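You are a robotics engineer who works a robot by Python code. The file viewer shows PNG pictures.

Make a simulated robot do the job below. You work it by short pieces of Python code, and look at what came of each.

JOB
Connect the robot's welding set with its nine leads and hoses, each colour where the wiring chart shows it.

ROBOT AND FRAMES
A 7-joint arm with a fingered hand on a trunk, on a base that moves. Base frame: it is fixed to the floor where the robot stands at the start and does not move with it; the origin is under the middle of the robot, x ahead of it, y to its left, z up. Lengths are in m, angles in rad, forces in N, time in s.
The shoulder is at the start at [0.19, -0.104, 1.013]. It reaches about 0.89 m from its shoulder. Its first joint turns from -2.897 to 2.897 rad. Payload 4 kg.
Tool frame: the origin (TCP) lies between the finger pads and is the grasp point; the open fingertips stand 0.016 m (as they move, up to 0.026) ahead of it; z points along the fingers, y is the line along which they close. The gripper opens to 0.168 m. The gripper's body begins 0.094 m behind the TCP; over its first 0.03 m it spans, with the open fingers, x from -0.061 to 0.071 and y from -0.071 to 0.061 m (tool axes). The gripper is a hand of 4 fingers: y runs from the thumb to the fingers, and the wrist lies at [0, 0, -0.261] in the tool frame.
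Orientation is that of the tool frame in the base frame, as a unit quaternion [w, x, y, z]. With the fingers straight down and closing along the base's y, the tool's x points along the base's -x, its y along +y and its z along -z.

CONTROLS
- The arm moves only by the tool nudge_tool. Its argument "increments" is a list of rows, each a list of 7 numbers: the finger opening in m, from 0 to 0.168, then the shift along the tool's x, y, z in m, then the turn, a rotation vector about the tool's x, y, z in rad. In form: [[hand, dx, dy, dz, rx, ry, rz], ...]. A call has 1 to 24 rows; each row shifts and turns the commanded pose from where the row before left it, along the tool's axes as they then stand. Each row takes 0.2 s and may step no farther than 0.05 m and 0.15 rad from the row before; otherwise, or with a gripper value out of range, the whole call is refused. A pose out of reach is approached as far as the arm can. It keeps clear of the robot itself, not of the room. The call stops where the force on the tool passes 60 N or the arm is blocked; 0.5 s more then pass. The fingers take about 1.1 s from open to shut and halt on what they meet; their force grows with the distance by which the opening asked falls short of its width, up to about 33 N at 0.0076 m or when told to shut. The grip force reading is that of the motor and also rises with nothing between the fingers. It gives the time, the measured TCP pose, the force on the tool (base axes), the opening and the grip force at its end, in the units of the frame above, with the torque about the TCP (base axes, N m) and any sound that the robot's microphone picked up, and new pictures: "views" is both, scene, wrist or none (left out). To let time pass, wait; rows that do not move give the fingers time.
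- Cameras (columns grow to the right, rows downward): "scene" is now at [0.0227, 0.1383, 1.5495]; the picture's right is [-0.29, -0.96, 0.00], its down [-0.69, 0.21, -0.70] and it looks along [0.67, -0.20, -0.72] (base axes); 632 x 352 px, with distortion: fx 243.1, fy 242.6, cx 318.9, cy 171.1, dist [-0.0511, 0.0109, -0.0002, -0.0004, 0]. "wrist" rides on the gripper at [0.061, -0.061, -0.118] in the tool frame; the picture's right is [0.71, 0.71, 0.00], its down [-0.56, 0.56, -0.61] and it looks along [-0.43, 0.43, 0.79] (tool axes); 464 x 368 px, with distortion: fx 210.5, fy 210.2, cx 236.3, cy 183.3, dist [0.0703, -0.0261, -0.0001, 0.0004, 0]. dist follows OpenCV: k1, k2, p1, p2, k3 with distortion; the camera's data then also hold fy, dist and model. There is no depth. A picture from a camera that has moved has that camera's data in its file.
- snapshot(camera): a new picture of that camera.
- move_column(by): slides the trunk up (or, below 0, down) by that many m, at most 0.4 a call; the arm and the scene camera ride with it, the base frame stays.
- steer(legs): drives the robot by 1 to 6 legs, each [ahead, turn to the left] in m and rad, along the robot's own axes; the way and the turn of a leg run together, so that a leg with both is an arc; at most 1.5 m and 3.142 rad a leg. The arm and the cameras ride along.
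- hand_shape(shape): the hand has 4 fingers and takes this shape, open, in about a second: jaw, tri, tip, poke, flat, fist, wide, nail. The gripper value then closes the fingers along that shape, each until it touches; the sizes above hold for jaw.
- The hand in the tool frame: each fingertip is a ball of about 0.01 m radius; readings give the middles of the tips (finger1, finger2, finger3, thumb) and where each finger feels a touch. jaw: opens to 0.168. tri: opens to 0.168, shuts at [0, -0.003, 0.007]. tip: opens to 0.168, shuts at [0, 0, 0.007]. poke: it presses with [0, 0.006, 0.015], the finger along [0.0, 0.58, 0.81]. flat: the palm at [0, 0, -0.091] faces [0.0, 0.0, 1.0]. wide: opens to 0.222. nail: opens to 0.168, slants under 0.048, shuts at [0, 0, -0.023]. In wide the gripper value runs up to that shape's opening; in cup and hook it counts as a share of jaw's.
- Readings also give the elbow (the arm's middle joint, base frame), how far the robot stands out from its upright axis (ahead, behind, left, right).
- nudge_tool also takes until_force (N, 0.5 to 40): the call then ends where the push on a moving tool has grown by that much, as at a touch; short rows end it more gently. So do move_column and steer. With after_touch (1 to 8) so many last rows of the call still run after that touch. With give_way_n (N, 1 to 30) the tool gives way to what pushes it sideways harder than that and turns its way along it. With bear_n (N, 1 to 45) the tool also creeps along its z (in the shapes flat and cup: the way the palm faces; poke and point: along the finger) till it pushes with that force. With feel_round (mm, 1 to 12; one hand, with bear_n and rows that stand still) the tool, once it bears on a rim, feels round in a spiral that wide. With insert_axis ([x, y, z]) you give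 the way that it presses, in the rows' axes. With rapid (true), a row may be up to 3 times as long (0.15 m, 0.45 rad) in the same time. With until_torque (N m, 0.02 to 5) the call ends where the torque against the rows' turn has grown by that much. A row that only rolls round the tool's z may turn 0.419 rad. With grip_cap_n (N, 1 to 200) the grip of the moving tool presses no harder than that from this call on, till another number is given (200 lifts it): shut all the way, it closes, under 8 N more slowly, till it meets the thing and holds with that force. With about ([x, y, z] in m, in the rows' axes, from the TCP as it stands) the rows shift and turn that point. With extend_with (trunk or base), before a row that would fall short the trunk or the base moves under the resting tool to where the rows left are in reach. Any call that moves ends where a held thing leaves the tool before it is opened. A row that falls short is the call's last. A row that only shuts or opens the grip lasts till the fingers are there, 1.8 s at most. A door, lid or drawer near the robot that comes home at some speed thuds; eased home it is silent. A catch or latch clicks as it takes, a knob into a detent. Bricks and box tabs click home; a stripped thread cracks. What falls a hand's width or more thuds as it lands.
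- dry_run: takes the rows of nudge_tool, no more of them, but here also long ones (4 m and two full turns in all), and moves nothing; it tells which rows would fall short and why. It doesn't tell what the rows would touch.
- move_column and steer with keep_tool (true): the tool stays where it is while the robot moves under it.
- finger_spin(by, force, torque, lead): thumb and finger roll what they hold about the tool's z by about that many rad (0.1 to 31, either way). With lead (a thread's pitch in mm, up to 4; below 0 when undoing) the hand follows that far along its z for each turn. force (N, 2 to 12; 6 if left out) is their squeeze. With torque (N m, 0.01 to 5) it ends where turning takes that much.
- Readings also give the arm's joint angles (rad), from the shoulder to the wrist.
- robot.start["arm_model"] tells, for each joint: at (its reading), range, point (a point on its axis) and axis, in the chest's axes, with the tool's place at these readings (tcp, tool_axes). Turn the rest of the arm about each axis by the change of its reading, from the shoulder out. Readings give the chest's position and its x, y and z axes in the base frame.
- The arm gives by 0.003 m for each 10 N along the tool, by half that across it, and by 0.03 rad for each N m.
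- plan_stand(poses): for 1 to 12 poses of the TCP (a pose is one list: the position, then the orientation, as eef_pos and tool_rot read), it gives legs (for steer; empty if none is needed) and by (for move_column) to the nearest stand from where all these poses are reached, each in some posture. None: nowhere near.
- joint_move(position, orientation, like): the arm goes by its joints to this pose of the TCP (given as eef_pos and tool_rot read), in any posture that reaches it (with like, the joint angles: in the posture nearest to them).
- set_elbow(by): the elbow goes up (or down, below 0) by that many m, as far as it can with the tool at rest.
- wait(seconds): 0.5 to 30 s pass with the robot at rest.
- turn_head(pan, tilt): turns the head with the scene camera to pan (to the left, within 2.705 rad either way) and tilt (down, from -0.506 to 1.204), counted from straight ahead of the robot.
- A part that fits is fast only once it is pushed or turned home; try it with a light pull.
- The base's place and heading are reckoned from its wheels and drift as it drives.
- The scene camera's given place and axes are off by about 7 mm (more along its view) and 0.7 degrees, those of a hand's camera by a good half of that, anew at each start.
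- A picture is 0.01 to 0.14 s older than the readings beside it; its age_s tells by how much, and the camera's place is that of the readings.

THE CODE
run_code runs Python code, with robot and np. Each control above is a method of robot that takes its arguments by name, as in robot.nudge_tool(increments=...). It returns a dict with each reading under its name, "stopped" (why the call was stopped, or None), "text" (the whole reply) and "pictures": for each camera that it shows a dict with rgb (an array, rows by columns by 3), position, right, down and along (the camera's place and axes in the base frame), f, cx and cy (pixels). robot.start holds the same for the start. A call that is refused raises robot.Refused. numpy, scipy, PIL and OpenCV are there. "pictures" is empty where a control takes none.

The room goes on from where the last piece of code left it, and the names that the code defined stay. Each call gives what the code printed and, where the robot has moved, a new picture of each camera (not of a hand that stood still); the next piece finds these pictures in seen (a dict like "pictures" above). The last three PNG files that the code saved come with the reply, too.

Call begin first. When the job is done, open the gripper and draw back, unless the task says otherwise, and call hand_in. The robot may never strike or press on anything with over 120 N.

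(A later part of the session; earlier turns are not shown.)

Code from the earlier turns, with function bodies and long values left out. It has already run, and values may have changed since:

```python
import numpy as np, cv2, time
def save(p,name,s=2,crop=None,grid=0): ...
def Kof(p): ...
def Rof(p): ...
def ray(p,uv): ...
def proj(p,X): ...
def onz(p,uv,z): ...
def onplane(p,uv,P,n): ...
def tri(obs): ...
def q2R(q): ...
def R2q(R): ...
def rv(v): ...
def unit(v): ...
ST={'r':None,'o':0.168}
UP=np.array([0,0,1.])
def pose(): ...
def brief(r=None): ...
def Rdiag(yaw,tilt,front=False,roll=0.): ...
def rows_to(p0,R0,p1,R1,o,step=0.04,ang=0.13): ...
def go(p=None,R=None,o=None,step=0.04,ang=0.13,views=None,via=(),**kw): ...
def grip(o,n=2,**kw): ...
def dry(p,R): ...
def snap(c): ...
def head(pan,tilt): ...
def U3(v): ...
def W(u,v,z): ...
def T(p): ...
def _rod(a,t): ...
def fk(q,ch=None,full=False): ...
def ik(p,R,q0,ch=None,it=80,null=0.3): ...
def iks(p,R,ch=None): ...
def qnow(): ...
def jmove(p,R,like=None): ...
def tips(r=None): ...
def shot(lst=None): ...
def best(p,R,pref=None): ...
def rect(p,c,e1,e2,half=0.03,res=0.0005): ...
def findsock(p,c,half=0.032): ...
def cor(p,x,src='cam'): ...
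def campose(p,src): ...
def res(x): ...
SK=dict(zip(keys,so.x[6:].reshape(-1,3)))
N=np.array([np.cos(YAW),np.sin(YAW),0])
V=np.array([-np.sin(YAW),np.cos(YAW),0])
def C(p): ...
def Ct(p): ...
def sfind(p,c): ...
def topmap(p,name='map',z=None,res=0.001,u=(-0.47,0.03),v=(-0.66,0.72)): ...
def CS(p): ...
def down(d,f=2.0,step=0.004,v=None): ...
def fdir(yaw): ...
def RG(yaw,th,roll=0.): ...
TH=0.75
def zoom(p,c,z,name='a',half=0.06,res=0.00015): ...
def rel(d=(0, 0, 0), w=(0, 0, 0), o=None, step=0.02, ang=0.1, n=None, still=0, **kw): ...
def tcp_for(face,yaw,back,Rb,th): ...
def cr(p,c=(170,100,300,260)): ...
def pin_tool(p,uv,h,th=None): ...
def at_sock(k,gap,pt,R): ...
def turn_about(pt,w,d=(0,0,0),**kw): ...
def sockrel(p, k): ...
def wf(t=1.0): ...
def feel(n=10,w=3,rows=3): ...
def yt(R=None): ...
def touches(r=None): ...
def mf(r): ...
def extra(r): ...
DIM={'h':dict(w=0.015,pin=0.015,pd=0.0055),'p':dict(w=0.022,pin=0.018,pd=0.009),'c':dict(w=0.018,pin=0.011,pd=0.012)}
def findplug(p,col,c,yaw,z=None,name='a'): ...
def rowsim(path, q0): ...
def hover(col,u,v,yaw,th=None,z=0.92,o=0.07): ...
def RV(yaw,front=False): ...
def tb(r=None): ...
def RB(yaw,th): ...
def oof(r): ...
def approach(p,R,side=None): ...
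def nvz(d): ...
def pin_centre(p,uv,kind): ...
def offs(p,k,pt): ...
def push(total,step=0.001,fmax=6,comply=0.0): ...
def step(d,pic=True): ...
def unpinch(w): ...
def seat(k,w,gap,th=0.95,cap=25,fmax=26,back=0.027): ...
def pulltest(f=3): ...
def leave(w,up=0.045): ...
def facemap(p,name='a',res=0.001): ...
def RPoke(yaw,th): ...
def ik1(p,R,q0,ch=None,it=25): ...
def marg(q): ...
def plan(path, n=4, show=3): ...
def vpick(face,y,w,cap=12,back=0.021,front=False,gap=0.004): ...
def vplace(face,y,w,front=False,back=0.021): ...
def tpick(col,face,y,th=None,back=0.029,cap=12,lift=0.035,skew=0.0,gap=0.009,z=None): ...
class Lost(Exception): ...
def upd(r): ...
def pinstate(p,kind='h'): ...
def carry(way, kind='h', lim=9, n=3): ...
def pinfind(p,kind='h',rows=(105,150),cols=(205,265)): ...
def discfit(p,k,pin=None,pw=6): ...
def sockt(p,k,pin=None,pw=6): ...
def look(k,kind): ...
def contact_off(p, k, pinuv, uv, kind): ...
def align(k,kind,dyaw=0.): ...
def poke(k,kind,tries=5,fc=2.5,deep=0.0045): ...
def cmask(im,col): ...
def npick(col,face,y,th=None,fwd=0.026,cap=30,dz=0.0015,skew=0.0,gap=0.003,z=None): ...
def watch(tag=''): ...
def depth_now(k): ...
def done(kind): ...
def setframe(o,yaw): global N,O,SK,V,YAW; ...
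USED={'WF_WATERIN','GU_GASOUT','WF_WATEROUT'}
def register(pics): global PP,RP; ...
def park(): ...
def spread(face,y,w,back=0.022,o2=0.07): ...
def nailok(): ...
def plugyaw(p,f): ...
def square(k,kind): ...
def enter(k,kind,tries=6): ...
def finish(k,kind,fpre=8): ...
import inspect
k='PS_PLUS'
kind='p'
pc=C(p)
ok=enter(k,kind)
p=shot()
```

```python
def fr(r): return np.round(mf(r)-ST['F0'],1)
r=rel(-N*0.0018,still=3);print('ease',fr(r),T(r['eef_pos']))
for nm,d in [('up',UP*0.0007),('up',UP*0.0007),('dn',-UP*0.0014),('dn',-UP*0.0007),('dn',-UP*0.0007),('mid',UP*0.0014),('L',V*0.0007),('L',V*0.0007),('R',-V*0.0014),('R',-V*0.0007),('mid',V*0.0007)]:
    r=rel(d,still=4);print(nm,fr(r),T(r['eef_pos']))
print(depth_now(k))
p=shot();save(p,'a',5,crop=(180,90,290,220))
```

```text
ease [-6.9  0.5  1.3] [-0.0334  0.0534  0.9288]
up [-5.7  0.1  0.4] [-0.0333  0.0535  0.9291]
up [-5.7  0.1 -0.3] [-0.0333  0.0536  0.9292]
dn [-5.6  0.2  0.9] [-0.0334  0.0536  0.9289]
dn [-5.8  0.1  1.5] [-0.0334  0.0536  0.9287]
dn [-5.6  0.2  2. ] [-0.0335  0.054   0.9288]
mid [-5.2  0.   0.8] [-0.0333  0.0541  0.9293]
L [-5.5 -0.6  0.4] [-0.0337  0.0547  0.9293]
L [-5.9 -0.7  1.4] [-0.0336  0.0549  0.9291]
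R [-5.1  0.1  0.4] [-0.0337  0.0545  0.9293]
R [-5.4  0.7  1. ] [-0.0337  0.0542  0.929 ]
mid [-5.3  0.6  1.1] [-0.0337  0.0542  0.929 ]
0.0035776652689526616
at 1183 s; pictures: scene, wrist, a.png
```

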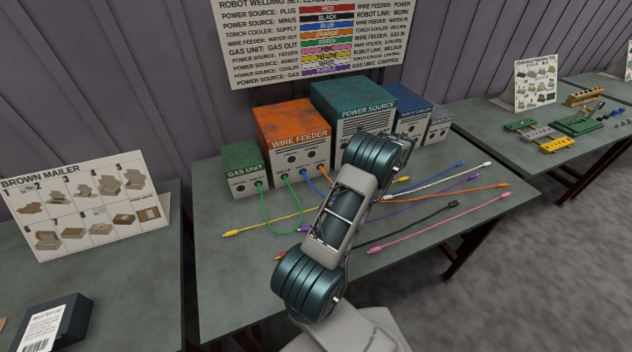

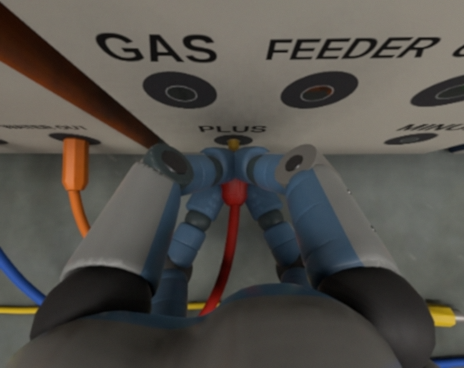

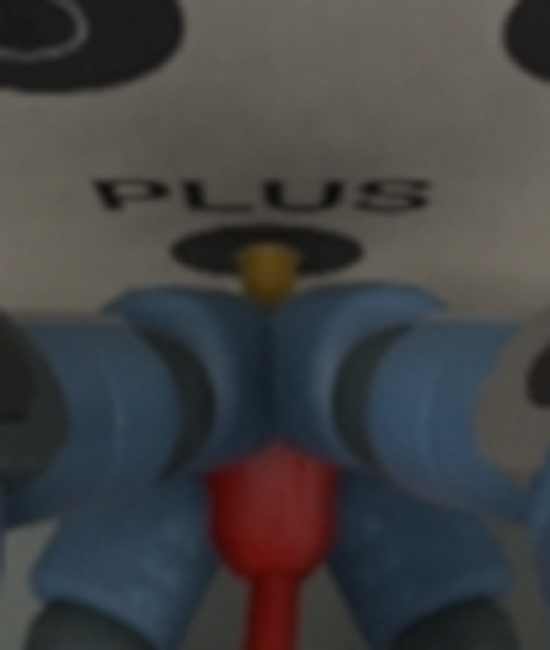

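```python
ST['guard']=False
ptt=ST['pt']
for nm,w in [('up',-V*0.03),('up',-V*0.03),('up',-V*0.03)]:
    turn_about(ptt,w,ang=0.015);r=rel(still=3);print(nm,fr(r),T(r['eef_pos']),round(depth_now(k),4),r['torque'] if 'torque' in r else '',extra(r))
p=shot();save(p,'a',5,crop=(180,90,290,220));print(r.keys())
```

```text
up [-4.7  0.2  0.9] [-0.035   0.0546  0.9274] 0.0036  []
up [-5.1  0.8  1. ] [-0.0339  0.0547  0.9274] 0.0035  []
up [-3.8  0.1  0.8] [-0.0365  0.0546  0.9266] 0.0034  []
dict_keys(['stopped', 'text', 't', 'eef_pos', 'tool_rot', 'ft_force', 'mean force', 'moment', 'opening', 'gripper_force', 'shape', 'fingertips', 'touch', 'joint angles', 'elbow', "joints allow a turn about the tool's z of", 'trunk travel left (down, up)', 'robot x, y, heading', 'stands out', 'chest position', 'chest axes', 'head pan, tilt', 'pictures'])
at 1192 s; pictures: scene, wrist, a.png
```

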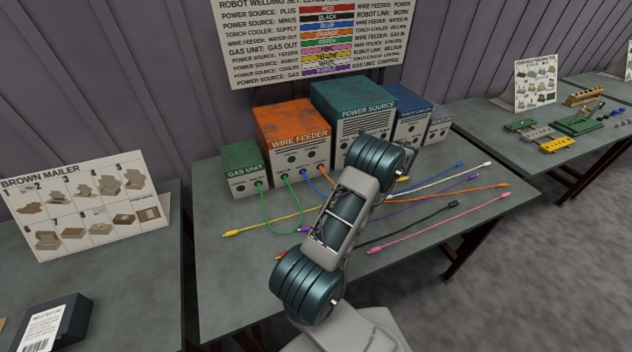

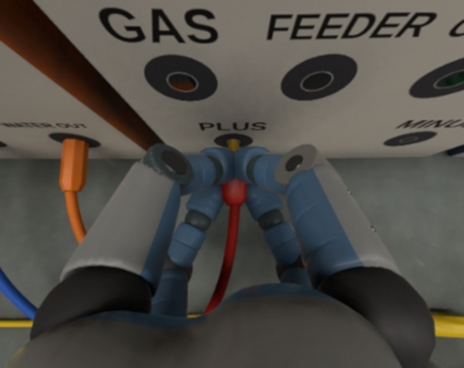

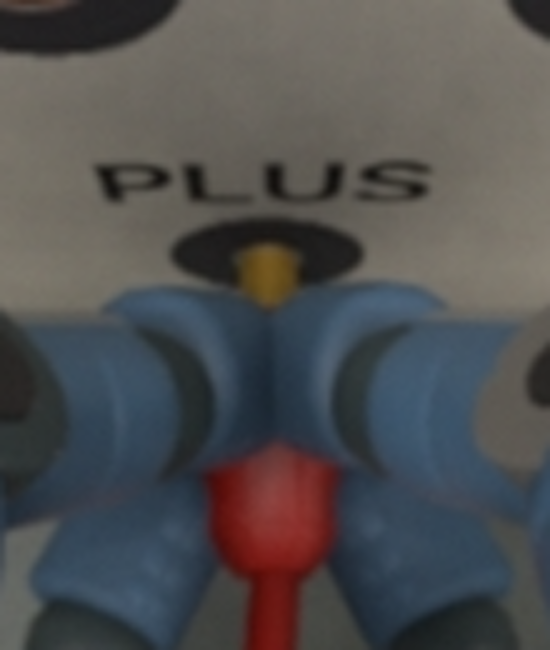

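```python
turn_about(ptt,V*0.06,ang=0.02);r=rel(still=3);print(fr(r),T(r['eef_pos']),yt())
grip(0.0,2,grip_cap_n=28);tb()
for i in range(6):
    r=push(0.0015,step=0.0015,fmax=14,comply=1.0);dep=depth_now(k);print(round(dep,4),touches(r)[1:3],np.round(r['moment'],3))
    if (mf(r)-ST['F0'])[0]<-13 or extra(r) or r['stopped']: break
p=shot();save(p,'a',5,crop=(180,90,290,220))
```

```text
[-4.9  0.  -0.5] [-0.0333  0.054   0.9287] (np.float64(-0.0005659051063244962), np.float64(0.7800733159684686), np.float64(-0.0007692737890026295))
  T [-0.0332  0.054   0.9285] F [-4.9879 -0.0605 -1.18  ] o 0.0126 gf 27.8 r [0.0086, 0.0232, 0.0236, 0.0085] touch [None, [-0.0049, 0.018, 0.0061], [-0.0196, 0.0038, 0.0044], None] [] 
    [-0.033   0.0538  0.9287] [-7.7  0.5 -0.2] o 0.0126 28.3 [] 
0.004 [[-0.0046, 0.018, 0.0053], [-0.0181, 0.0035, 0.0043]] [0.05 0.09 0.04]
    [-0.0329  0.0538  0.9288] [-8.1  0.3 -0.6] o 0.0126 27.5 [] 
0.0041 [[-0.0042, 0.0177, 0.0049], [-0.0189, 0.004, 0.0048]] [0.02 0.07 0.01]
    [-0.0331  0.0537  0.9287] [-11.8   1.5   0.5] o 0.0127 27.9 [] 
0.0044 [[-0.0042, 0.0182, 0.0057], [-0.0194, 0.0041, 0.0047]] [0.01 0.12 0.  ]
    [-0.0329  0.0537  0.9289] [-14.7   1.4   0.4] o 0.0127 28.7 [] 
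0.0046 [[-0.0044, 0.0184, 0.0051], [-0.0193, 0.0037, 0.0055]] [0.01 0.16 0.04]
at 1202 s; pictures: scene, wrist, a.png
```

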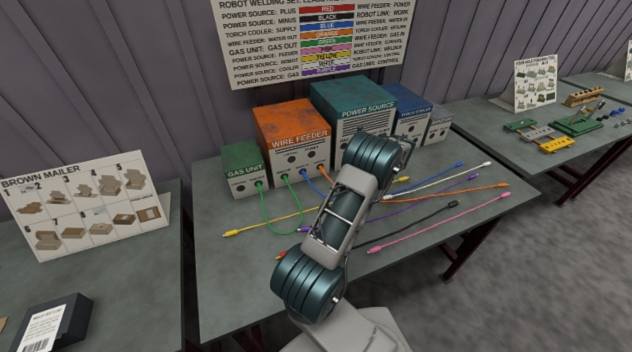

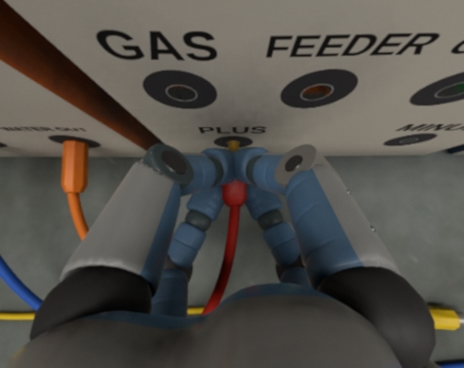

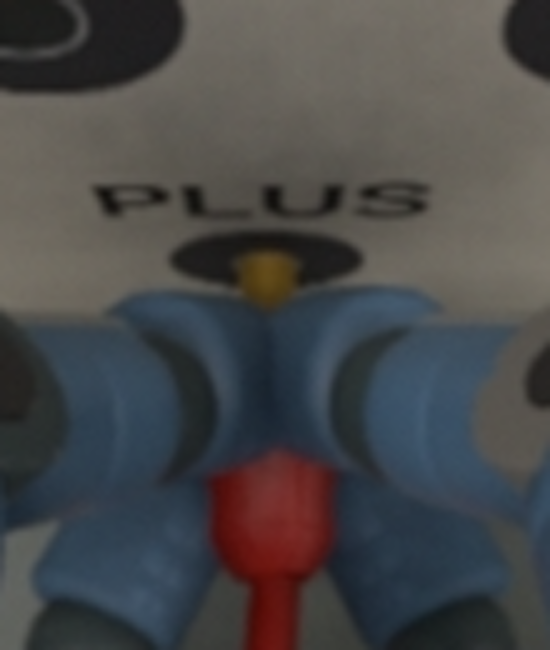

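```python
def unload(extra_d=0.001):
    for i in range(10):
        F=mf(ST['r'])-ST['F0']
        if F[0]>-0.8: break
        r=rel(-N*float(np.clip(-F[0]/2500,0.0007,0.003)),still=2)
    return rel(-N*extra_d,still=4)
r=unload(0.001);print('free',fr(r),T(r['eef_pos']),round(depth_now(k),4))
grip(0.0,2,grip_cap_n=18)
def trypush(n=5,fc=3):
    mv=0
    for i in range(n):
        r=rel(N*0.001,still=2);mv+=0.001
        if fr(r)[0]<-fc: break
    return r,mv
cur=np.zeros(2)
for dv,dz in [(0,0.0007),(0,0.0014),(0.0006,0.0007),(-0.0006,0.0007),(0,-0.0006)]:
    r=rel(V*(dv-cur[0])+UP*(dz-cur[1]),still=4);cur=np.array([dv,dz]);f0=fr(r);z0=T(r['eef_pos'])
    r,mv=trypush();dep=depth_now(k);print((dv,dz),'free',f0,z0,'-> moved',mv,fr(r),T(r['eef_pos']),round(dep,4))
    if dep>0.005: break
    unload(0.0008)
p=shot();save(p,'a',5,crop=(180,90,290,220))
```

```text
free [ 2.2 -1.2 -0.1] [-0.0344  0.0544  0.9269] 0.0038
(0, 0.0007) free [ 1.3 -0.2  0. ] [-0.0359  0.0541  0.9276] -> moved 0.003 [-4.7 -0.5  1.1] [-0.0348  0.0543  0.9291] 0.0031
(0, 0.0014) free [ 0.2 -0.3  0.2] [-0.0363  0.0553  0.928 ] -> moved 0.004 [-4.5  0.2 -0.6] [-0.035   0.0531  0.9302] 0.0032
(0.0006, 0.0007) free [ 0.2 -0.4 -0.2] [-0.0365  0.0546  0.9279] -> moved 0.004 [-4.1 -0.1  0.8] [-0.0346  0.0536  0.9298] 0.003
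(-0.0006, 0.0007) free [ 0.3 -0.   0.3] [-0.0375  0.0534  0.9283] -> moved 0.003 [-4.7  0.8  0.4] [-0.0351  0.054   0.9289] 0.0031
(0, -0.0006) free [-0.2 -0.4  0.6] [-0.0376  0.0541  0.9266] -> moved 0.004 [-4.6  0.4  1.4] [-0.0347  0.0548  0.9282] 0.0031
at 1243 s; pictures: scene, wrist, a.png
```

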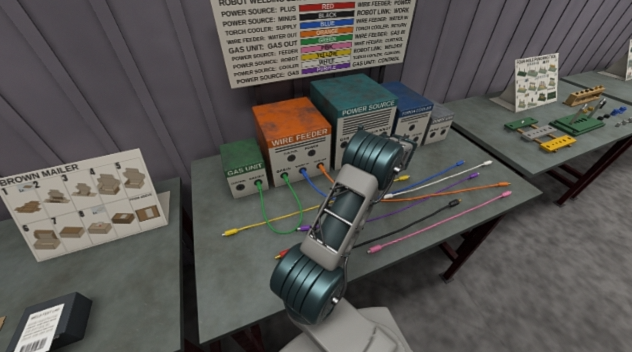

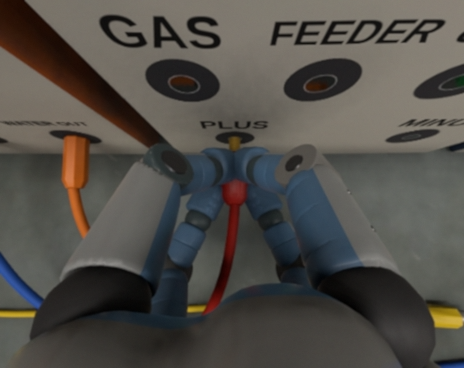

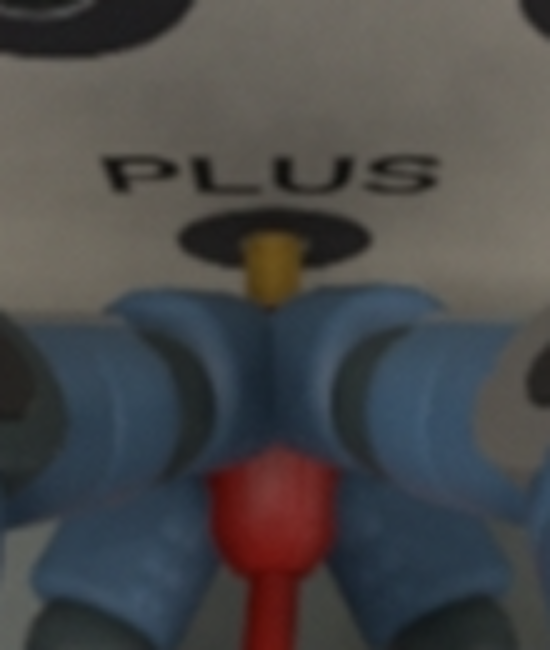

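```python
rel(UP*0.0013,still=2)
grip(0.0,2,grip_cap_n=28)
def hold_force(f,n=8):
    r=ST['r']
    for i in range(n):
        F=fr(r)
        if F[0]<-f+1 or extra(r): break
        r=rel(N*0.001+np.clip(F[1]*0.0002,-.0005,.0005)*V+np.clip(F[2]*0.0002,-.0005,.0005)*UP,still=2)
    return r
r=hold_force(9);print(fr(r),round(depth_now(k),4),np.round(yt(),3))
for nm,w in [('yawL',UP*0.05),('yawR',-UP*0.10),('mid',UP*0.05),('nosedown',V*0.08),('noseup',-V*0.08)]:
    turn_about(ptt,w,ang=0.02);r=rel(still=3);f1=fr(r);r=hold_force(9,4);dep=depth_now(k)
    print(nm,f1,fr(r),T(r['eef_pos']),round(dep,4),np.round(yt(),3),np.round(r['moment'],2),extra(r))
    if dep>0.006: break
p=shot();save(p,'a',5,crop=(180,90,290,220))
```

```text
[-9.4  0.1  1. ] 0.0036 [-0.001  0.771 -0.004]
yawL [-8.7  0.8  0.4] [-8.7  0.8  0.4] [-0.0341  0.0528  0.9297] 0.004 [ 0.049  0.766 -0.002] [-0.01  0.15 -0.01] []
yawR [-8.3 -0.5  0. ] [-8.3 -0.5  0. ] [-0.0336  0.0552  0.928 ] 0.0043 [-0.046  0.775 -0.004] [0.   0.1  0.04] []
mid [-8.9  1.   0.2] [-8.9  1.   0.2] [-0.0331  0.0547  0.9291] 0.0044 [ 0.007  0.773 -0.005] [-0.03  0.12 -0.08] []
nosedown [-8.7  0.9 -2.7] [-8.7  0.9 -2.7] [-0.0325  0.0548  0.931 ] 0.0041 [ 0.005  0.694 -0.01 ] [-0.03  0.01 -0.03] []
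noseup [-8.2  0.7  0.3] [-8.2  0.7  0.3] [-0.0348  0.0539  0.9299] 0.0041 [ 0.007  0.773 -0.005] [-0.01  0.13 -0.02] []
at 1263 s; pictures: scene, wrist, a.png
```

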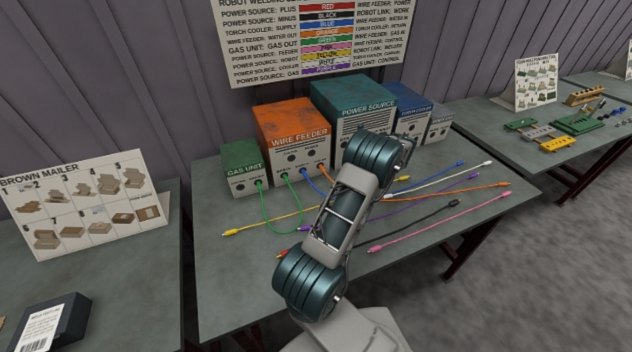

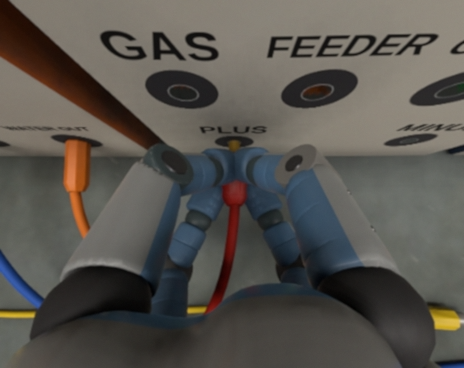

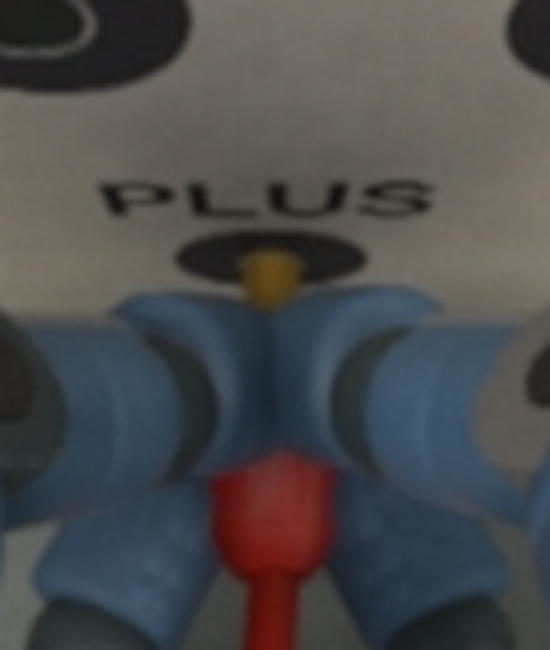

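```python
for i in range(5):
    turn_about(ptt,-V*0.04,ang=0.02);r=rel(still=3);f1=fr(r);r=hold_force(10,4);dep=depth_now(k)
    print(f1,fr(r),T(r['eef_pos']),round(dep,4),np.round(yt(),3),np.round(r['moment'],2),extra(r),touches(r)[1:3])
    if dep>0.007 or extra(r) or fr(r)[2]>3.5: break
p=shot();save(p,'a',5,crop=(180,90,290,220))
```

```text
[-7.9  0.5 -0.1] [-9.5  0.5  0.1] [-0.034   0.0558  0.9287] 0.0043 [ 0.004  0.806 -0.005] [ 0.02  0.1  -0.01] [] [[-0.0037, 0.0182, 0.0051], [-0.0194, 0.0044, 0.0055]]
[-9.5  0.8  0.3] [-9.5  0.8  0.3] [-0.0351  0.0537  0.926 ] 0.0047 [ 0.004  0.848 -0.009] [0.06 0.09 0.  ] [] [[-0.0038, 0.018, 0.0052], [-0.0183, 0.004, 0.0058]]
[-8.3  0.8 -0.1] [-9.2  0.8 -0. ] [-0.0347  0.054   0.9248] 0.0053 [ 0.005  0.886 -0.006] [ 0.    0.13 -0.02] [] [[-0.0046, 0.0183, 0.0052], [-0.0189, 0.0037, 0.0046]]
[-3.1 -0.3  0.5] [-6.7  0.4  0.4] [-0.0309  0.0543  0.923 ] 0.0099 [ 0.002  0.934 -0.003] [ 0.    0.07 -0.02] [] [[-0.0037, 0.0174, 0.0061], [-0.0191, 0.0039, 0.005]]
at 1280 s; pictures: scene, wrist, a.png
```

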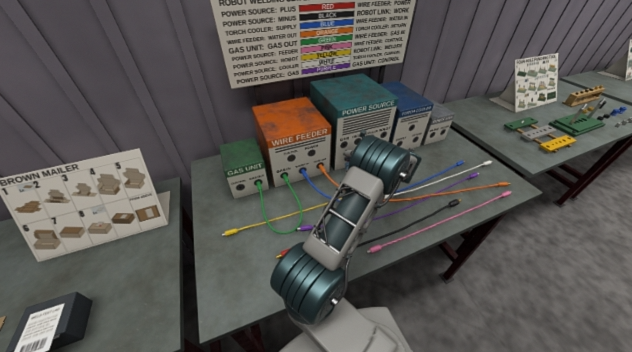

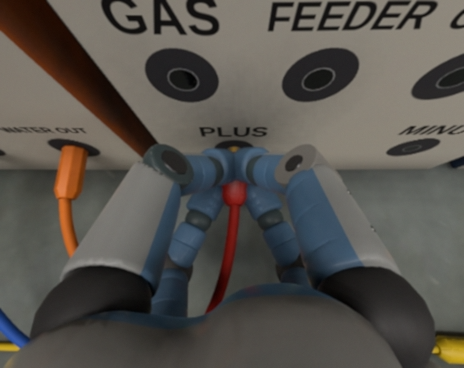

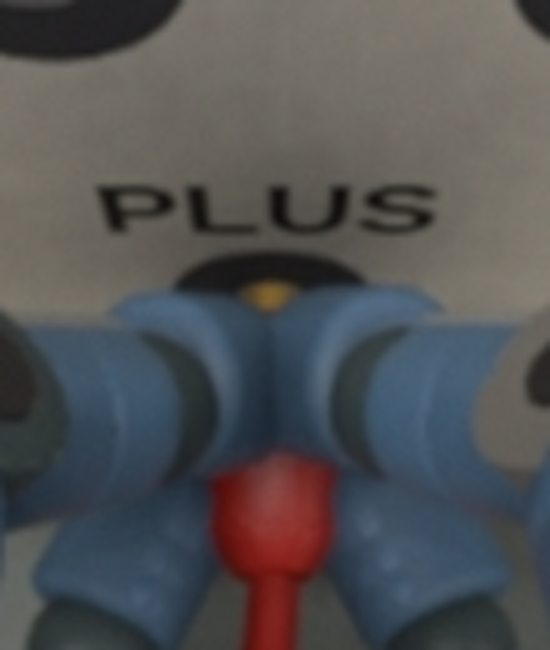

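```python
turn_about(ptt,-V*0.025,ang=0.02);r=rel(still=2);print(fr(r))
grip(0.0,2,grip_cap_n=33)
for i in range(12):
    r=push(0.0015,step=0.0015,fmax=20,comply=1.0)
    if fr(r)[0]<-19 or extra(r) or r['stopped']: break
tb();print(depth_now(k))
p=shot();save(p,'a',5,crop=(180,90,290,220))
```

```text
[-6.4  0.4  0.6]
    [-0.03    0.0545  0.9217] [-8.6  0.8  0.2] o 0.0129 32.4 [] 
    [-0.0288  0.0548  0.9217] [-10.8   1.4  -0.2] o 0.0129 33.5 [] 
    [-0.0283  0.0548  0.9216] [-12.3   1.4   0.5] o 0.013 32.9 [] 
    [-0.0275  0.0537  0.9215] [-14.6   1.7   0.3] o 0.013 32.6 [] 
    [-0.028   0.0555  0.9221] [-17.8   2.6   0. ] o 0.013 32.6 [] 
    [-0.0276  0.0556  0.9221] [-19.6   1.9  -0.2] o 0.0131 33.3 [] 
  T [-0.0276  0.0556  0.9221] F [-19.7908   2.0932  -0.67  ] o 0.0131 gf 33.3 r [0.0083, 0.0223, 0.0223, 0.0069] touch [None, [-0.0041, 0.0173, 0.0049], [-0.0193, 0.0034, 0.0054], None] [] 
0.014326333601059596
at 1291 s; pictures: scene, wrist, a.png
```

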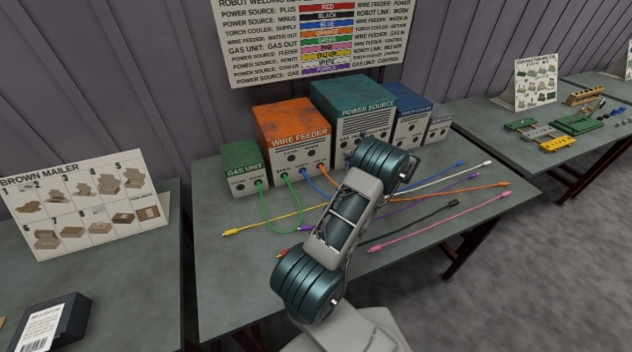

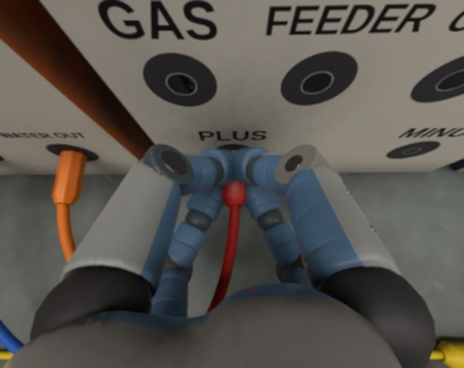

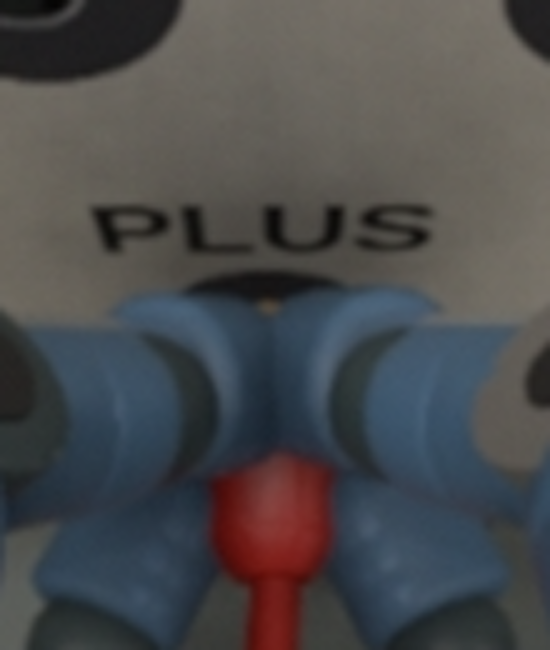

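```python
pt2=ptt-(pose()[1].T@N)*0.007
for nm,w in [('up',-V*0.03),('up',-V*0.03),('yawL',UP*0.03),('yawR',-UP*0.06),('mid',UP*0.03)]:
    r=turn_about(pt2,w,ang=0.015);e=extra(ST['r']);r=rel(still=3);f1=fr(r);e+=extra(r);r=hold_force(19,3);e+=extra(r);dep=depth_now(k)
    print(nm,f1,fr(r),T(r['eef_pos']),round(dep,4),np.round(yt(),3),np.round(r['moment'],2),e)
    if e: break
p=shot();save(p,'a',5,crop=(180,90,290,220))
```

```text
up [-13.1   0.2   0.8] [-17.5   1.8   0.1] [-0.0232  0.054   0.9209] 0.0184 [ 0.002  0.981 -0.008] [0.   0.22 0.  ] ['heard: snap']
at 1295 s; pictures: scene, wrist, a.png
```

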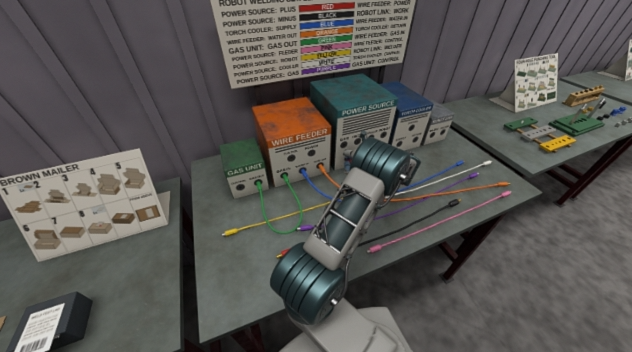

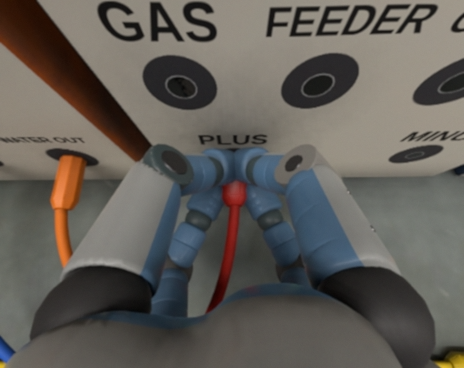

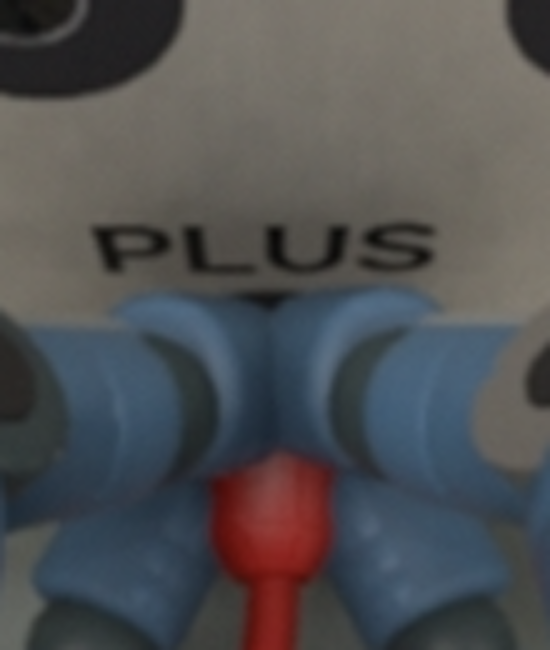

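```python
def release(w):
    rc=(w/2+0.0077)*2**.5
    r=rel(-N*0.001,o=oof(rc-0.008),n=2,still=1,grip_cap_n=200);print('  rel',fr(r))
    r=rel(-N*0.003,o=oof(rc-0.002),n=2,still=1);print('  rel',fr(r))
    r=rel(-N*0.004,o=oof(rc+0.003),n=2,still=1);print('  rel',fr(r))
    r=rel(-N*0.008,o=oof(rc+0.009),n=2,still=1);print('  rel',fr(r))
    r=rel(UP*0.045-N*0.01,until_force=5);tb()
    return shot()
pulltest(4)
p=release(0.022);ST['guard']=True;USED.add('PS_PLUS')
save(cr(p,(130,60,340,260)),'a',3)
s=park()
```

```text
pull [-0.0237  0.0542  0.921 ] [-6.8 -1.6 -0.3] []
   pull [-0.0239  0.0545  0.9209] [ 0.6 -3.2 -0.7] []
   pull [-0.024   0.0545  0.9209] [ 3.1 -3.1 -0.6] []
   pull [-0.025   0.0543  0.921 ] [ 6.  -2.6 -0.5] []
  rel [ 1.6 -1.6  2.1]
  rel [ 0.3 -0.7 -0.1]
  rel [ 0.7 -1.5  0.5]
  rel [ 0.1 -0.2  0. ]
  T [-0.0523  0.0542  0.9669] F [ 0.2516 -0.526  -0.1   ] o 0.0521 gf 0.0 r [0.0344, 0.0365, 0.0359, 0.0353] touch [None, None, None, None] []
at 1314 s; pictures: scene, wrist, a.png, map.png
```

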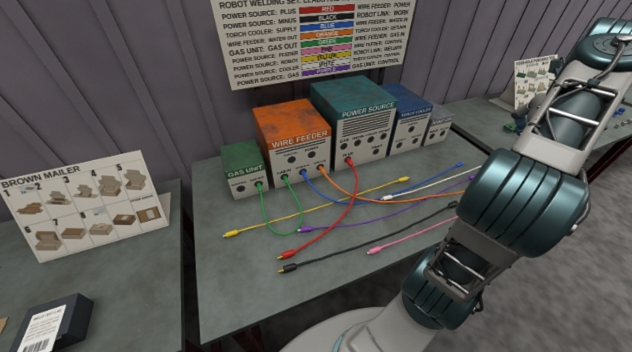

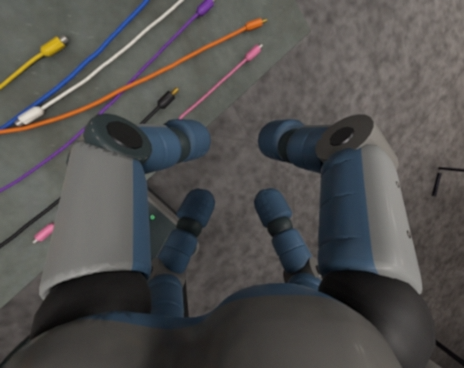

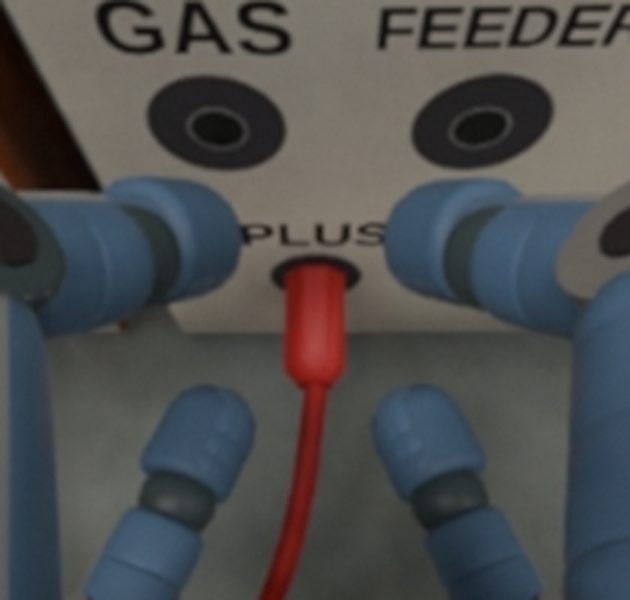

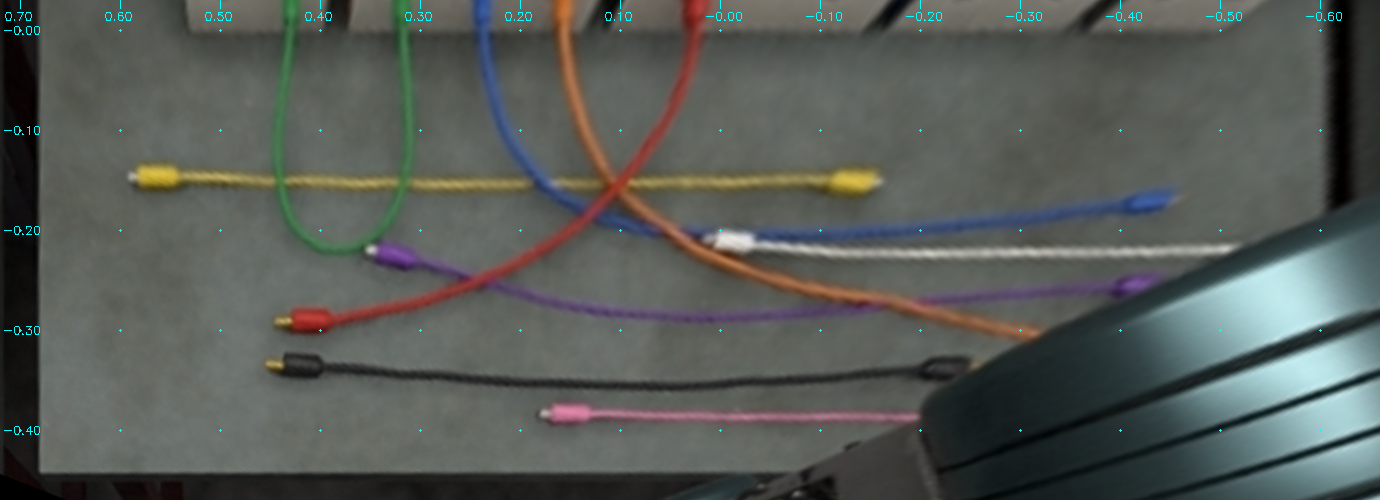

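```python
y=1.55;face=W(-0.291,0.428,0.861);k='WF_POWER';kind='p'
g=face-fdir(y)*0.023+UP*0.02
path=[(g+UP*0.12,RG(y,TH)),(g,RG(y,TH)),(W(-0.25,0.35,0.93),RG(1.1,0.8)),(W(-0.17,0.28,0.97),RG(0.6,0.85)),(SK[k]-N*0.06+UP*0.02,RG(0,0.9)),(SK[k]-N*0.025+UP*0.015,RG(0,1.0))]
o=plan(path)
r=jmove(*path[0],o[0][1]);print(qnow())
fy=hover('red',-0.291,0.41,y);print(T(fy[0]),fy[1])
```

```text
plan 0.36 [ 1.6  -1.58  0.37  1.88 -0.98  0.61  1.48] [ 1.6  -1.72  0.53  1.77  0.1  -0.15  2.44]
  plan 0.24 [-0.6   1.63  0.22  2.16 -1.22  1.18  0.84] [-0.6   1.45  0.39  2.05 -0.69 -0.08  1.74]
  plan 0.22 [ 1.4  -1.37  0.25  2.05 -0.95  0.58  1.43] [ 1.4  -1.53  0.43  1.94  0.11 -0.22  2.45]
[ 1.496 -1.475  0.302  1.972 -0.965  0.595  1.461]
plug [-0.2918  0.4293  0.861 ] yaw 1.594 len 0.0431 w 0.0216
[-0.2918  0.4293  0.861 ] 1.5943211086459037
at 1318 s; pictures: scene, wrist, a.png
```

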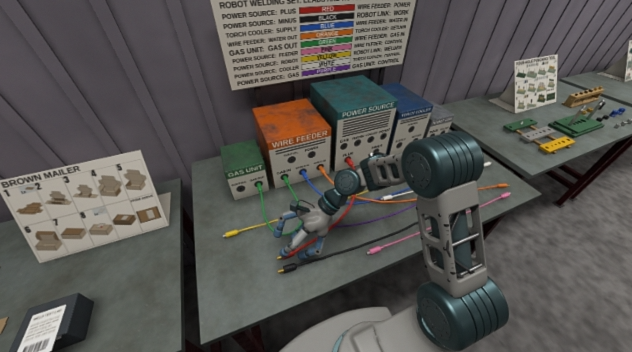

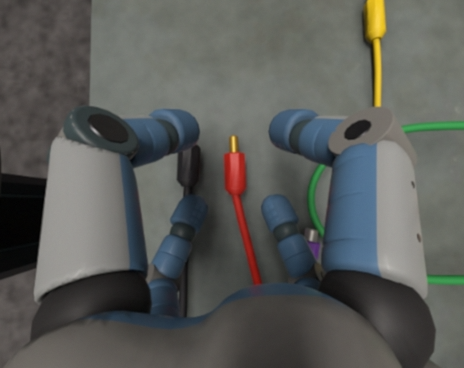

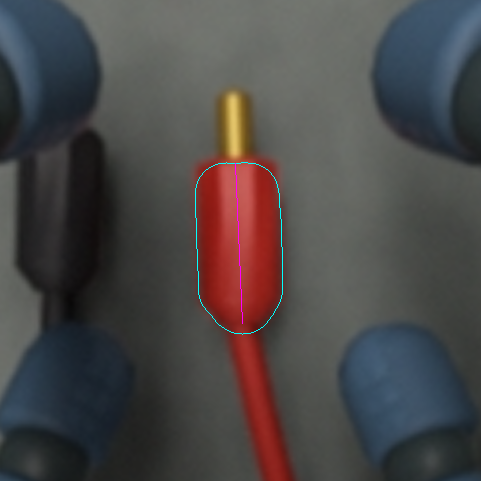

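```python
face,y=fy
p=npick('red',face,y,fwd=0.023,cap=25)
grip(0.0,2,grip_cap_n=18)
p0=watch('table')
rel(UP*0.012,step=0.004,still=3);tb()
p1=watch('lift')
save(np.hstack([cr(x,(180,110,290,230)) for x in (p0,p1)]),'a',4)
```

```text
plug [-0.2926  0.4287  0.861 ] yaw 1.587 len 0.043 w 0.0213
  T [-0.2915  0.4049  0.8788] F [0.7157 0.1332 1.5   ] o 0.039 gf 0.0 r [0.0294, 0.0278, 0.0291, 0.0291] touch [None, [-0.0064, 0.0303, 0.0172], [-0.0301, 0.006, 0.0184], None] [] stopped in row 9: the force on the tool changed by as much a
  T [-0.2887  0.4052  0.8823] F [-0.1454 -0.157   0.32  ] o 0.0075 gf 25.2 r [0.0104, 0.0232, 0.0229, 0.0061] touch [None, [-0.0033, 0.0192, 0.0064], [-0.0173, 0.0043, 0.006], None] [] 
   table [-0.2887  0.4051  0.8821] pin [229.5 131.1] r [0.0232, 0.0229] [[-0.005, 0.0188, 0.0055], [-0.0176, 0.004, 0.0059]] 18.4
  T [-0.2892  0.4061  0.8938] F [-0.1932 -0.3433 -0.76  ] o 0.0075 gf 18.6 r [0.0109, 0.0232, 0.0227, 0.0061] touch [None, [-0.0047, 0.019, 0.0058], [-0.0185, 0.0036, 0.0055], None] [] 
   lift [-0.2892  0.406   0.8938] pin [229.4 131.5] r [0.0232, 0.0227] [[-0.0049, 0.0183, 0.0057], [-0.018, 0.0041, 0.0073]] 17.8
at 1331 s; pictures: scene, wrist, a.png
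```

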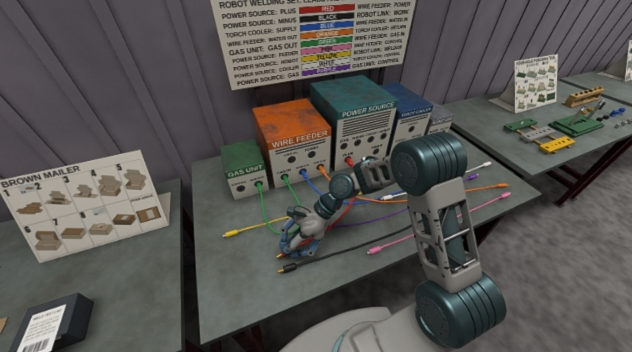

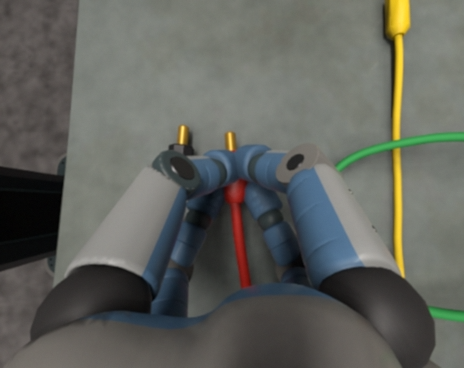

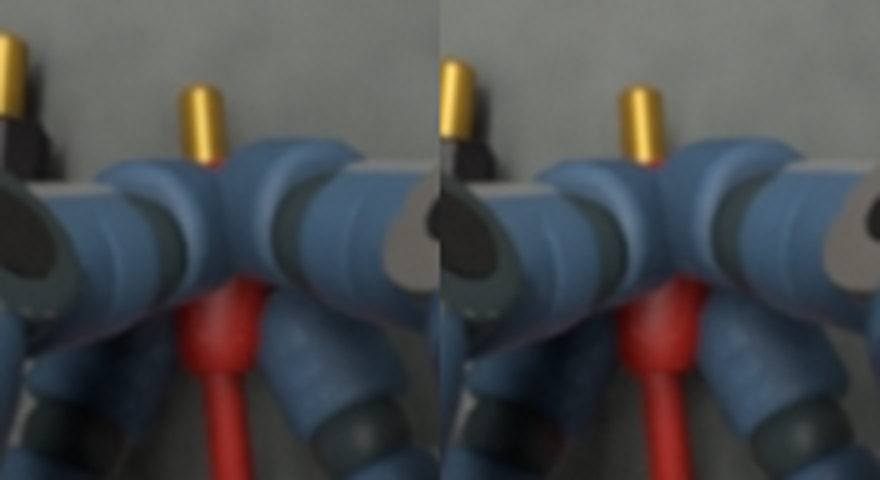

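```python
ST['h']=-0.0215
pt=pin_centre(p1,pinfind(p1)[0],kind);print(pt)
R1=RG(-0.06,0.90);P=at_sock(k,0.022,pt,R1);print(T(P))
p=carry([(W(-0.28,0.39,0.925),RG(1.45,TH)),(W(-0.24,0.34,0.94),RG(1.05,0.8)),(W(-0.17,0.27,0.97),RG(0.55,0.85)),(W(-0.10,0.225,0.995),RG(0.15,0.9)),(P,R1)],kind,lim=7)
save(p,'a',4,crop=(160,60,310,230))
```

```text
[ 0.008  -0.0131  0.0432]
[-0.0657  0.2137  0.9961]
   at [-0.2814  0.3909  0.9263] 1.44 pin [229.5 131.5] r [0.0232, 0.0227] [-0.5 -0.1 -0.6] q7 1.29
   at [-0.2602  0.3661  0.9334] 1.25 pin [229.6 131.4] r [0.0232, 0.0227] [-0.2  0.3 -0.8] q7 1.37
   at [-0.2405  0.3368  0.9401] 1.05 pin [229.7 131.2] r [0.0232, 0.0227] [ 0.1  0.4 -0.5] q7 1.466
   at [-0.2054  0.3041  0.954 ] 0.79 pin [216.2 106.5] r [0.0232, 0.0227] [-0.6  0.2 -0.6] q7 1.632
Traceback (most recent call last):
  File "code127", line 4, in <module>
    p=carry([(W(-0.28,0.39,0.925),RG(1.45,TH)),(W(-0.24,0.34,0.94),RG(1.05,0.8)),(W(-0.17,0.27,0.97),RG(0.55,0.85)),(W(-0.10,0.225,0.995),RG(0.15,0.9)),(P,R1)],kind,lim=7)
  File "code75", line 13, in carry
    if f is not None and f0 is not None and np.linalg.norm(f[0]-f0[0])>lim: raise Lost('plug turns in the fingers')
                                                                            ^^^^^^^^^^^^^^^^^^^^^^^^^^^^^^^^^^^^^^^
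Lost: plug turns in the fingers
at 1339 s; pictures: scene, wrist
```

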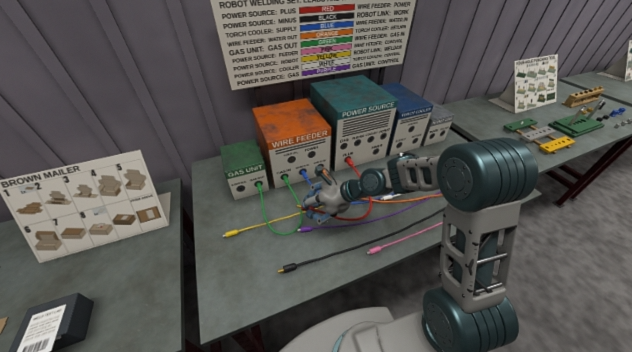

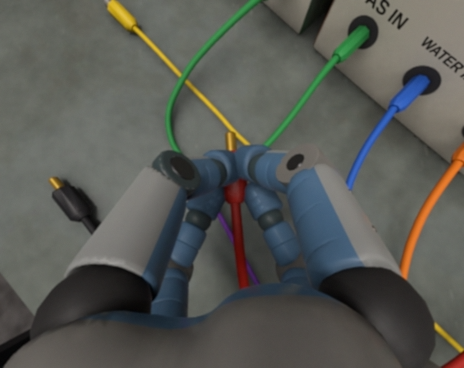

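```python
p=carry([(W(-0.17,0.27,0.97),RG(0.55,0.85)),(W(-0.10,0.225,0.995),RG(0.15,0.9)),(P,R1)],kind,lim=99)
save(p,'a',4,crop=(160,60,310,230))
```

```text
at [-0.1691  0.2708  0.9702] 0.55 pin [230.2 131.4] r [0.0232, 0.0227] [-0.2 -0.1 -0.4] q7 1.866
   at [-0.1343  0.248   0.9823] 0.35 pin [230.2 131.2] r [0.0232, 0.0227] [-0.2  0.1 -0.6] q7 2.059
   at [-0.1002  0.2241  0.9945] 0.15 pin [231.  131.2] r [0.0232, 0.0227] [-0.2  0.2 -0.8] q7 2.283
   at [-0.0655  0.214   0.9948] -0.07 pin [230.5 131.6] r [0.0232, 0.0227] [-0.5  0.  -0.3] q7 2.525
at 1347 s; pictures: scene, wrist, a.png
```

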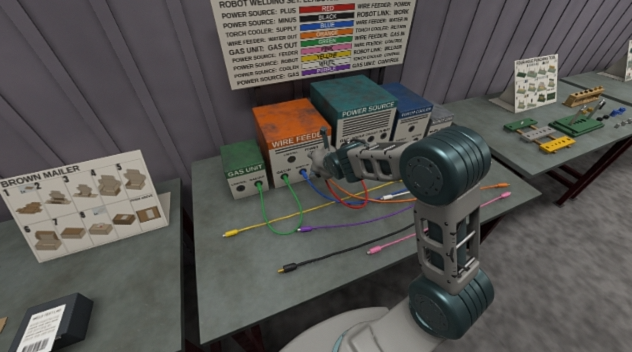

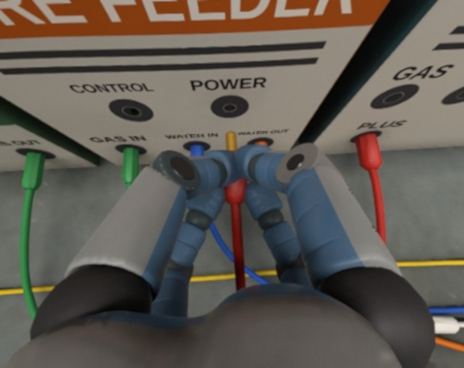

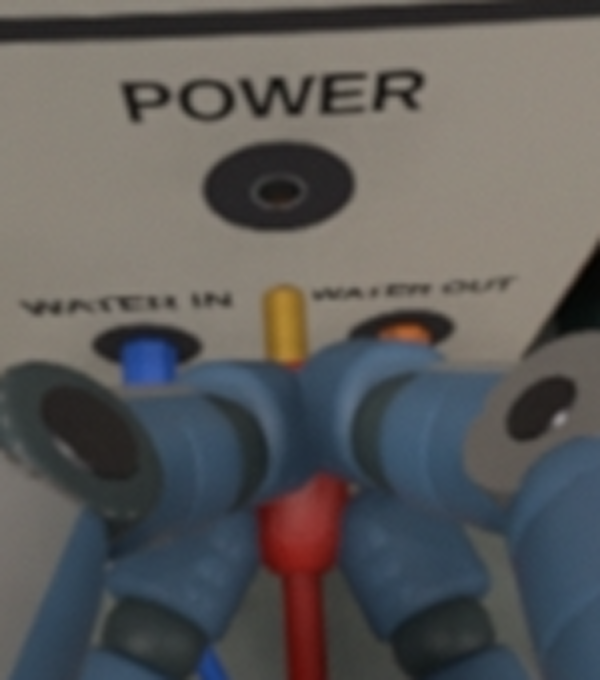

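```python
def enter2(k,kind,tries=6):
    align(k,kind);p,f,ST['pt'],d,uv,n=look(k,kind);print(' ',nvz(d),'yaw',round(plugyaw(p,f),3));ST['z0']=pose()[0][2]
    ok=poke(k,kind,tries)
    save(shot(),'a',5,crop=(180,90,290,220))
    return ok
ok=enter2(k,kind);print(ok,T(pose()[0]),yt())
```

```text
far [ 0.0235 -0.0002  0.0002] 344 [230.5 131.6]
 near [ 0.004  -0.0002  0.0012] 305 [230.4 131.1] [-0.0414  0.3053 -0.54  ]
  [0.0029 0.0001 0.0001] yaw -0.009
  try 0 moved 0.007 F [-1.3 -0.3  0.9] depth 0.0035 off [ 0.03 -0.39] pin-hole [-0.   -2.12] 338
True [-0.039   0.2146  0.9974] (np.float64(-0.06440877534836852), np.float64(0.907052612461696), np.float64(0.006712342190568632))
at 1362 s; pictures: scene, wrist, a.png
```

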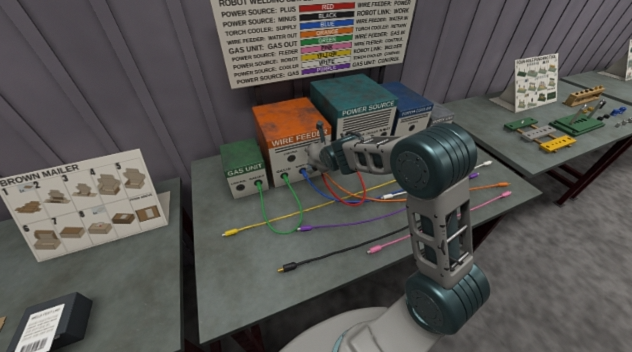

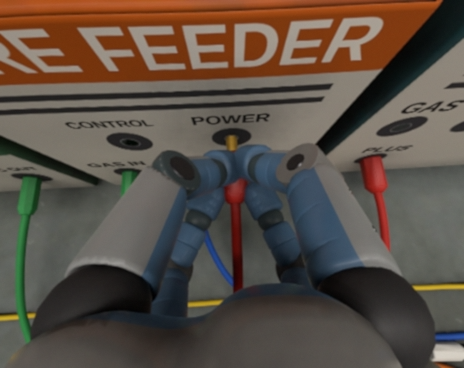

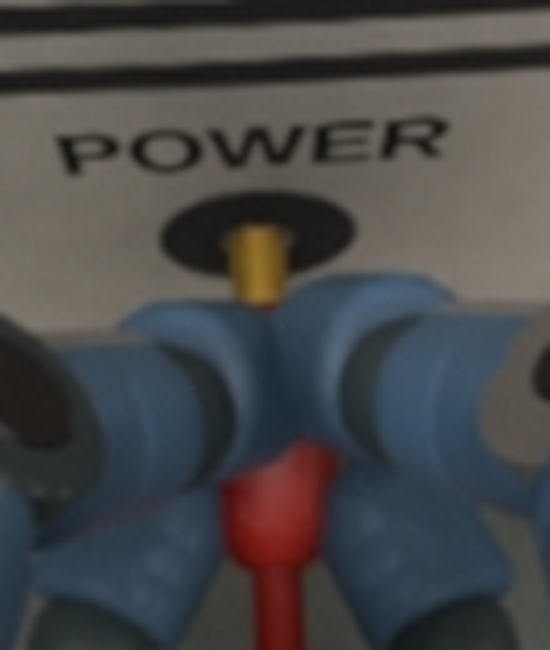

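```python
def drive(k,kind,cap=32,f1=9,f2=20,maxrock=10):
    D=DIM[kind];ST['guard']=False;grip(0.0,2,grip_cap_n=cap)
    pat=[-V*0.035,-V*0.035,UP*0.035,-UP*0.07,UP*0.035+V*0.105,V*0.035,-V*0.14,-V*0.035,-V*0.035,V*0.1];ip=0;dep=depth_now(k);last=dep
    for it in range(16):
        f=f1 if dep<D['pin']-0.009 else f2
        for i in range(4):
            F=fr(ST['r'])
            if F[0]<-f+1: break
            r=rel(N*0.0013+np.clip(F[1]*0.0002,-.0005,.0005)*V+np.clip(F[2]*0.0002,-.0005,.0005)*UP,still=2)
            if extra(r) or r['stopped']: break
        r=ST['r'];dep=depth_now(k);t=touches(r)
        print('  ',fr(r),T(r['eef_pos']),'dep',round(dep,4),np.round(yt(),3),'r',[round(float(np.hypot(*x[:2])),4) for x in r['fingertips'][1:3]],extra(r),(r['stopped'] or '')[:60])
        if any('snap' in e for e in extra(r)): return True
        if r['stopped'] or t[1] is None or t[2] is None or dep>D['pin']+0.004: return False
        if fr(r)[0]<-f+1 and (f==f2 or dep<D['pin']-0.009):
            if ip>=min(maxrock,len(pat)): return False
            c=ST['pt']-(pose()[1].T@N)*max(dep,0)/2
            turn_about(c,pat[ip],ang=0.018);e=extra(ST['r']);r=rel(still=2);e+=extra(r);print('     rock',np.round(nvz(pat[ip]),3),fr(r),e);ip+=1
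            if any('snap' in x for x in e): return True
            if fr(r)[0]>-f+4: ip=0 if ip<=2 else ip
    return False
ok=drive(k,kind);print(ok)
p=shot();save(p,'a',5,crop=(180,90,290,220))
```

```text
[-6.3  0.9  1.8] [-0.0367  0.2157  0.9976] dep 0.0059 [-0.068  0.901  0.007] r [0.0232, 0.0216] [] 
   [-7.3  0.4  1. ] [-0.0306  0.2145  0.9973] dep 0.0112 [-0.067  0.896  0.009] r [0.0232, 0.0216] [] 
   [-13.5   0.6   1.2] [-0.0293  0.2154  0.9975] dep 0.0132 [-0.066  0.893  0.004] r [0.0232, 0.0216] [] 
   [-14.4   0.1   0.4] [-0.0262  0.2152  0.9997] dep 0.0185 [-0.067  0.89   0.004] r [0.0232, 0.0216] ['heard: snap'] 
True
at 1383 s; pictures: scene, wrist, a.png
```

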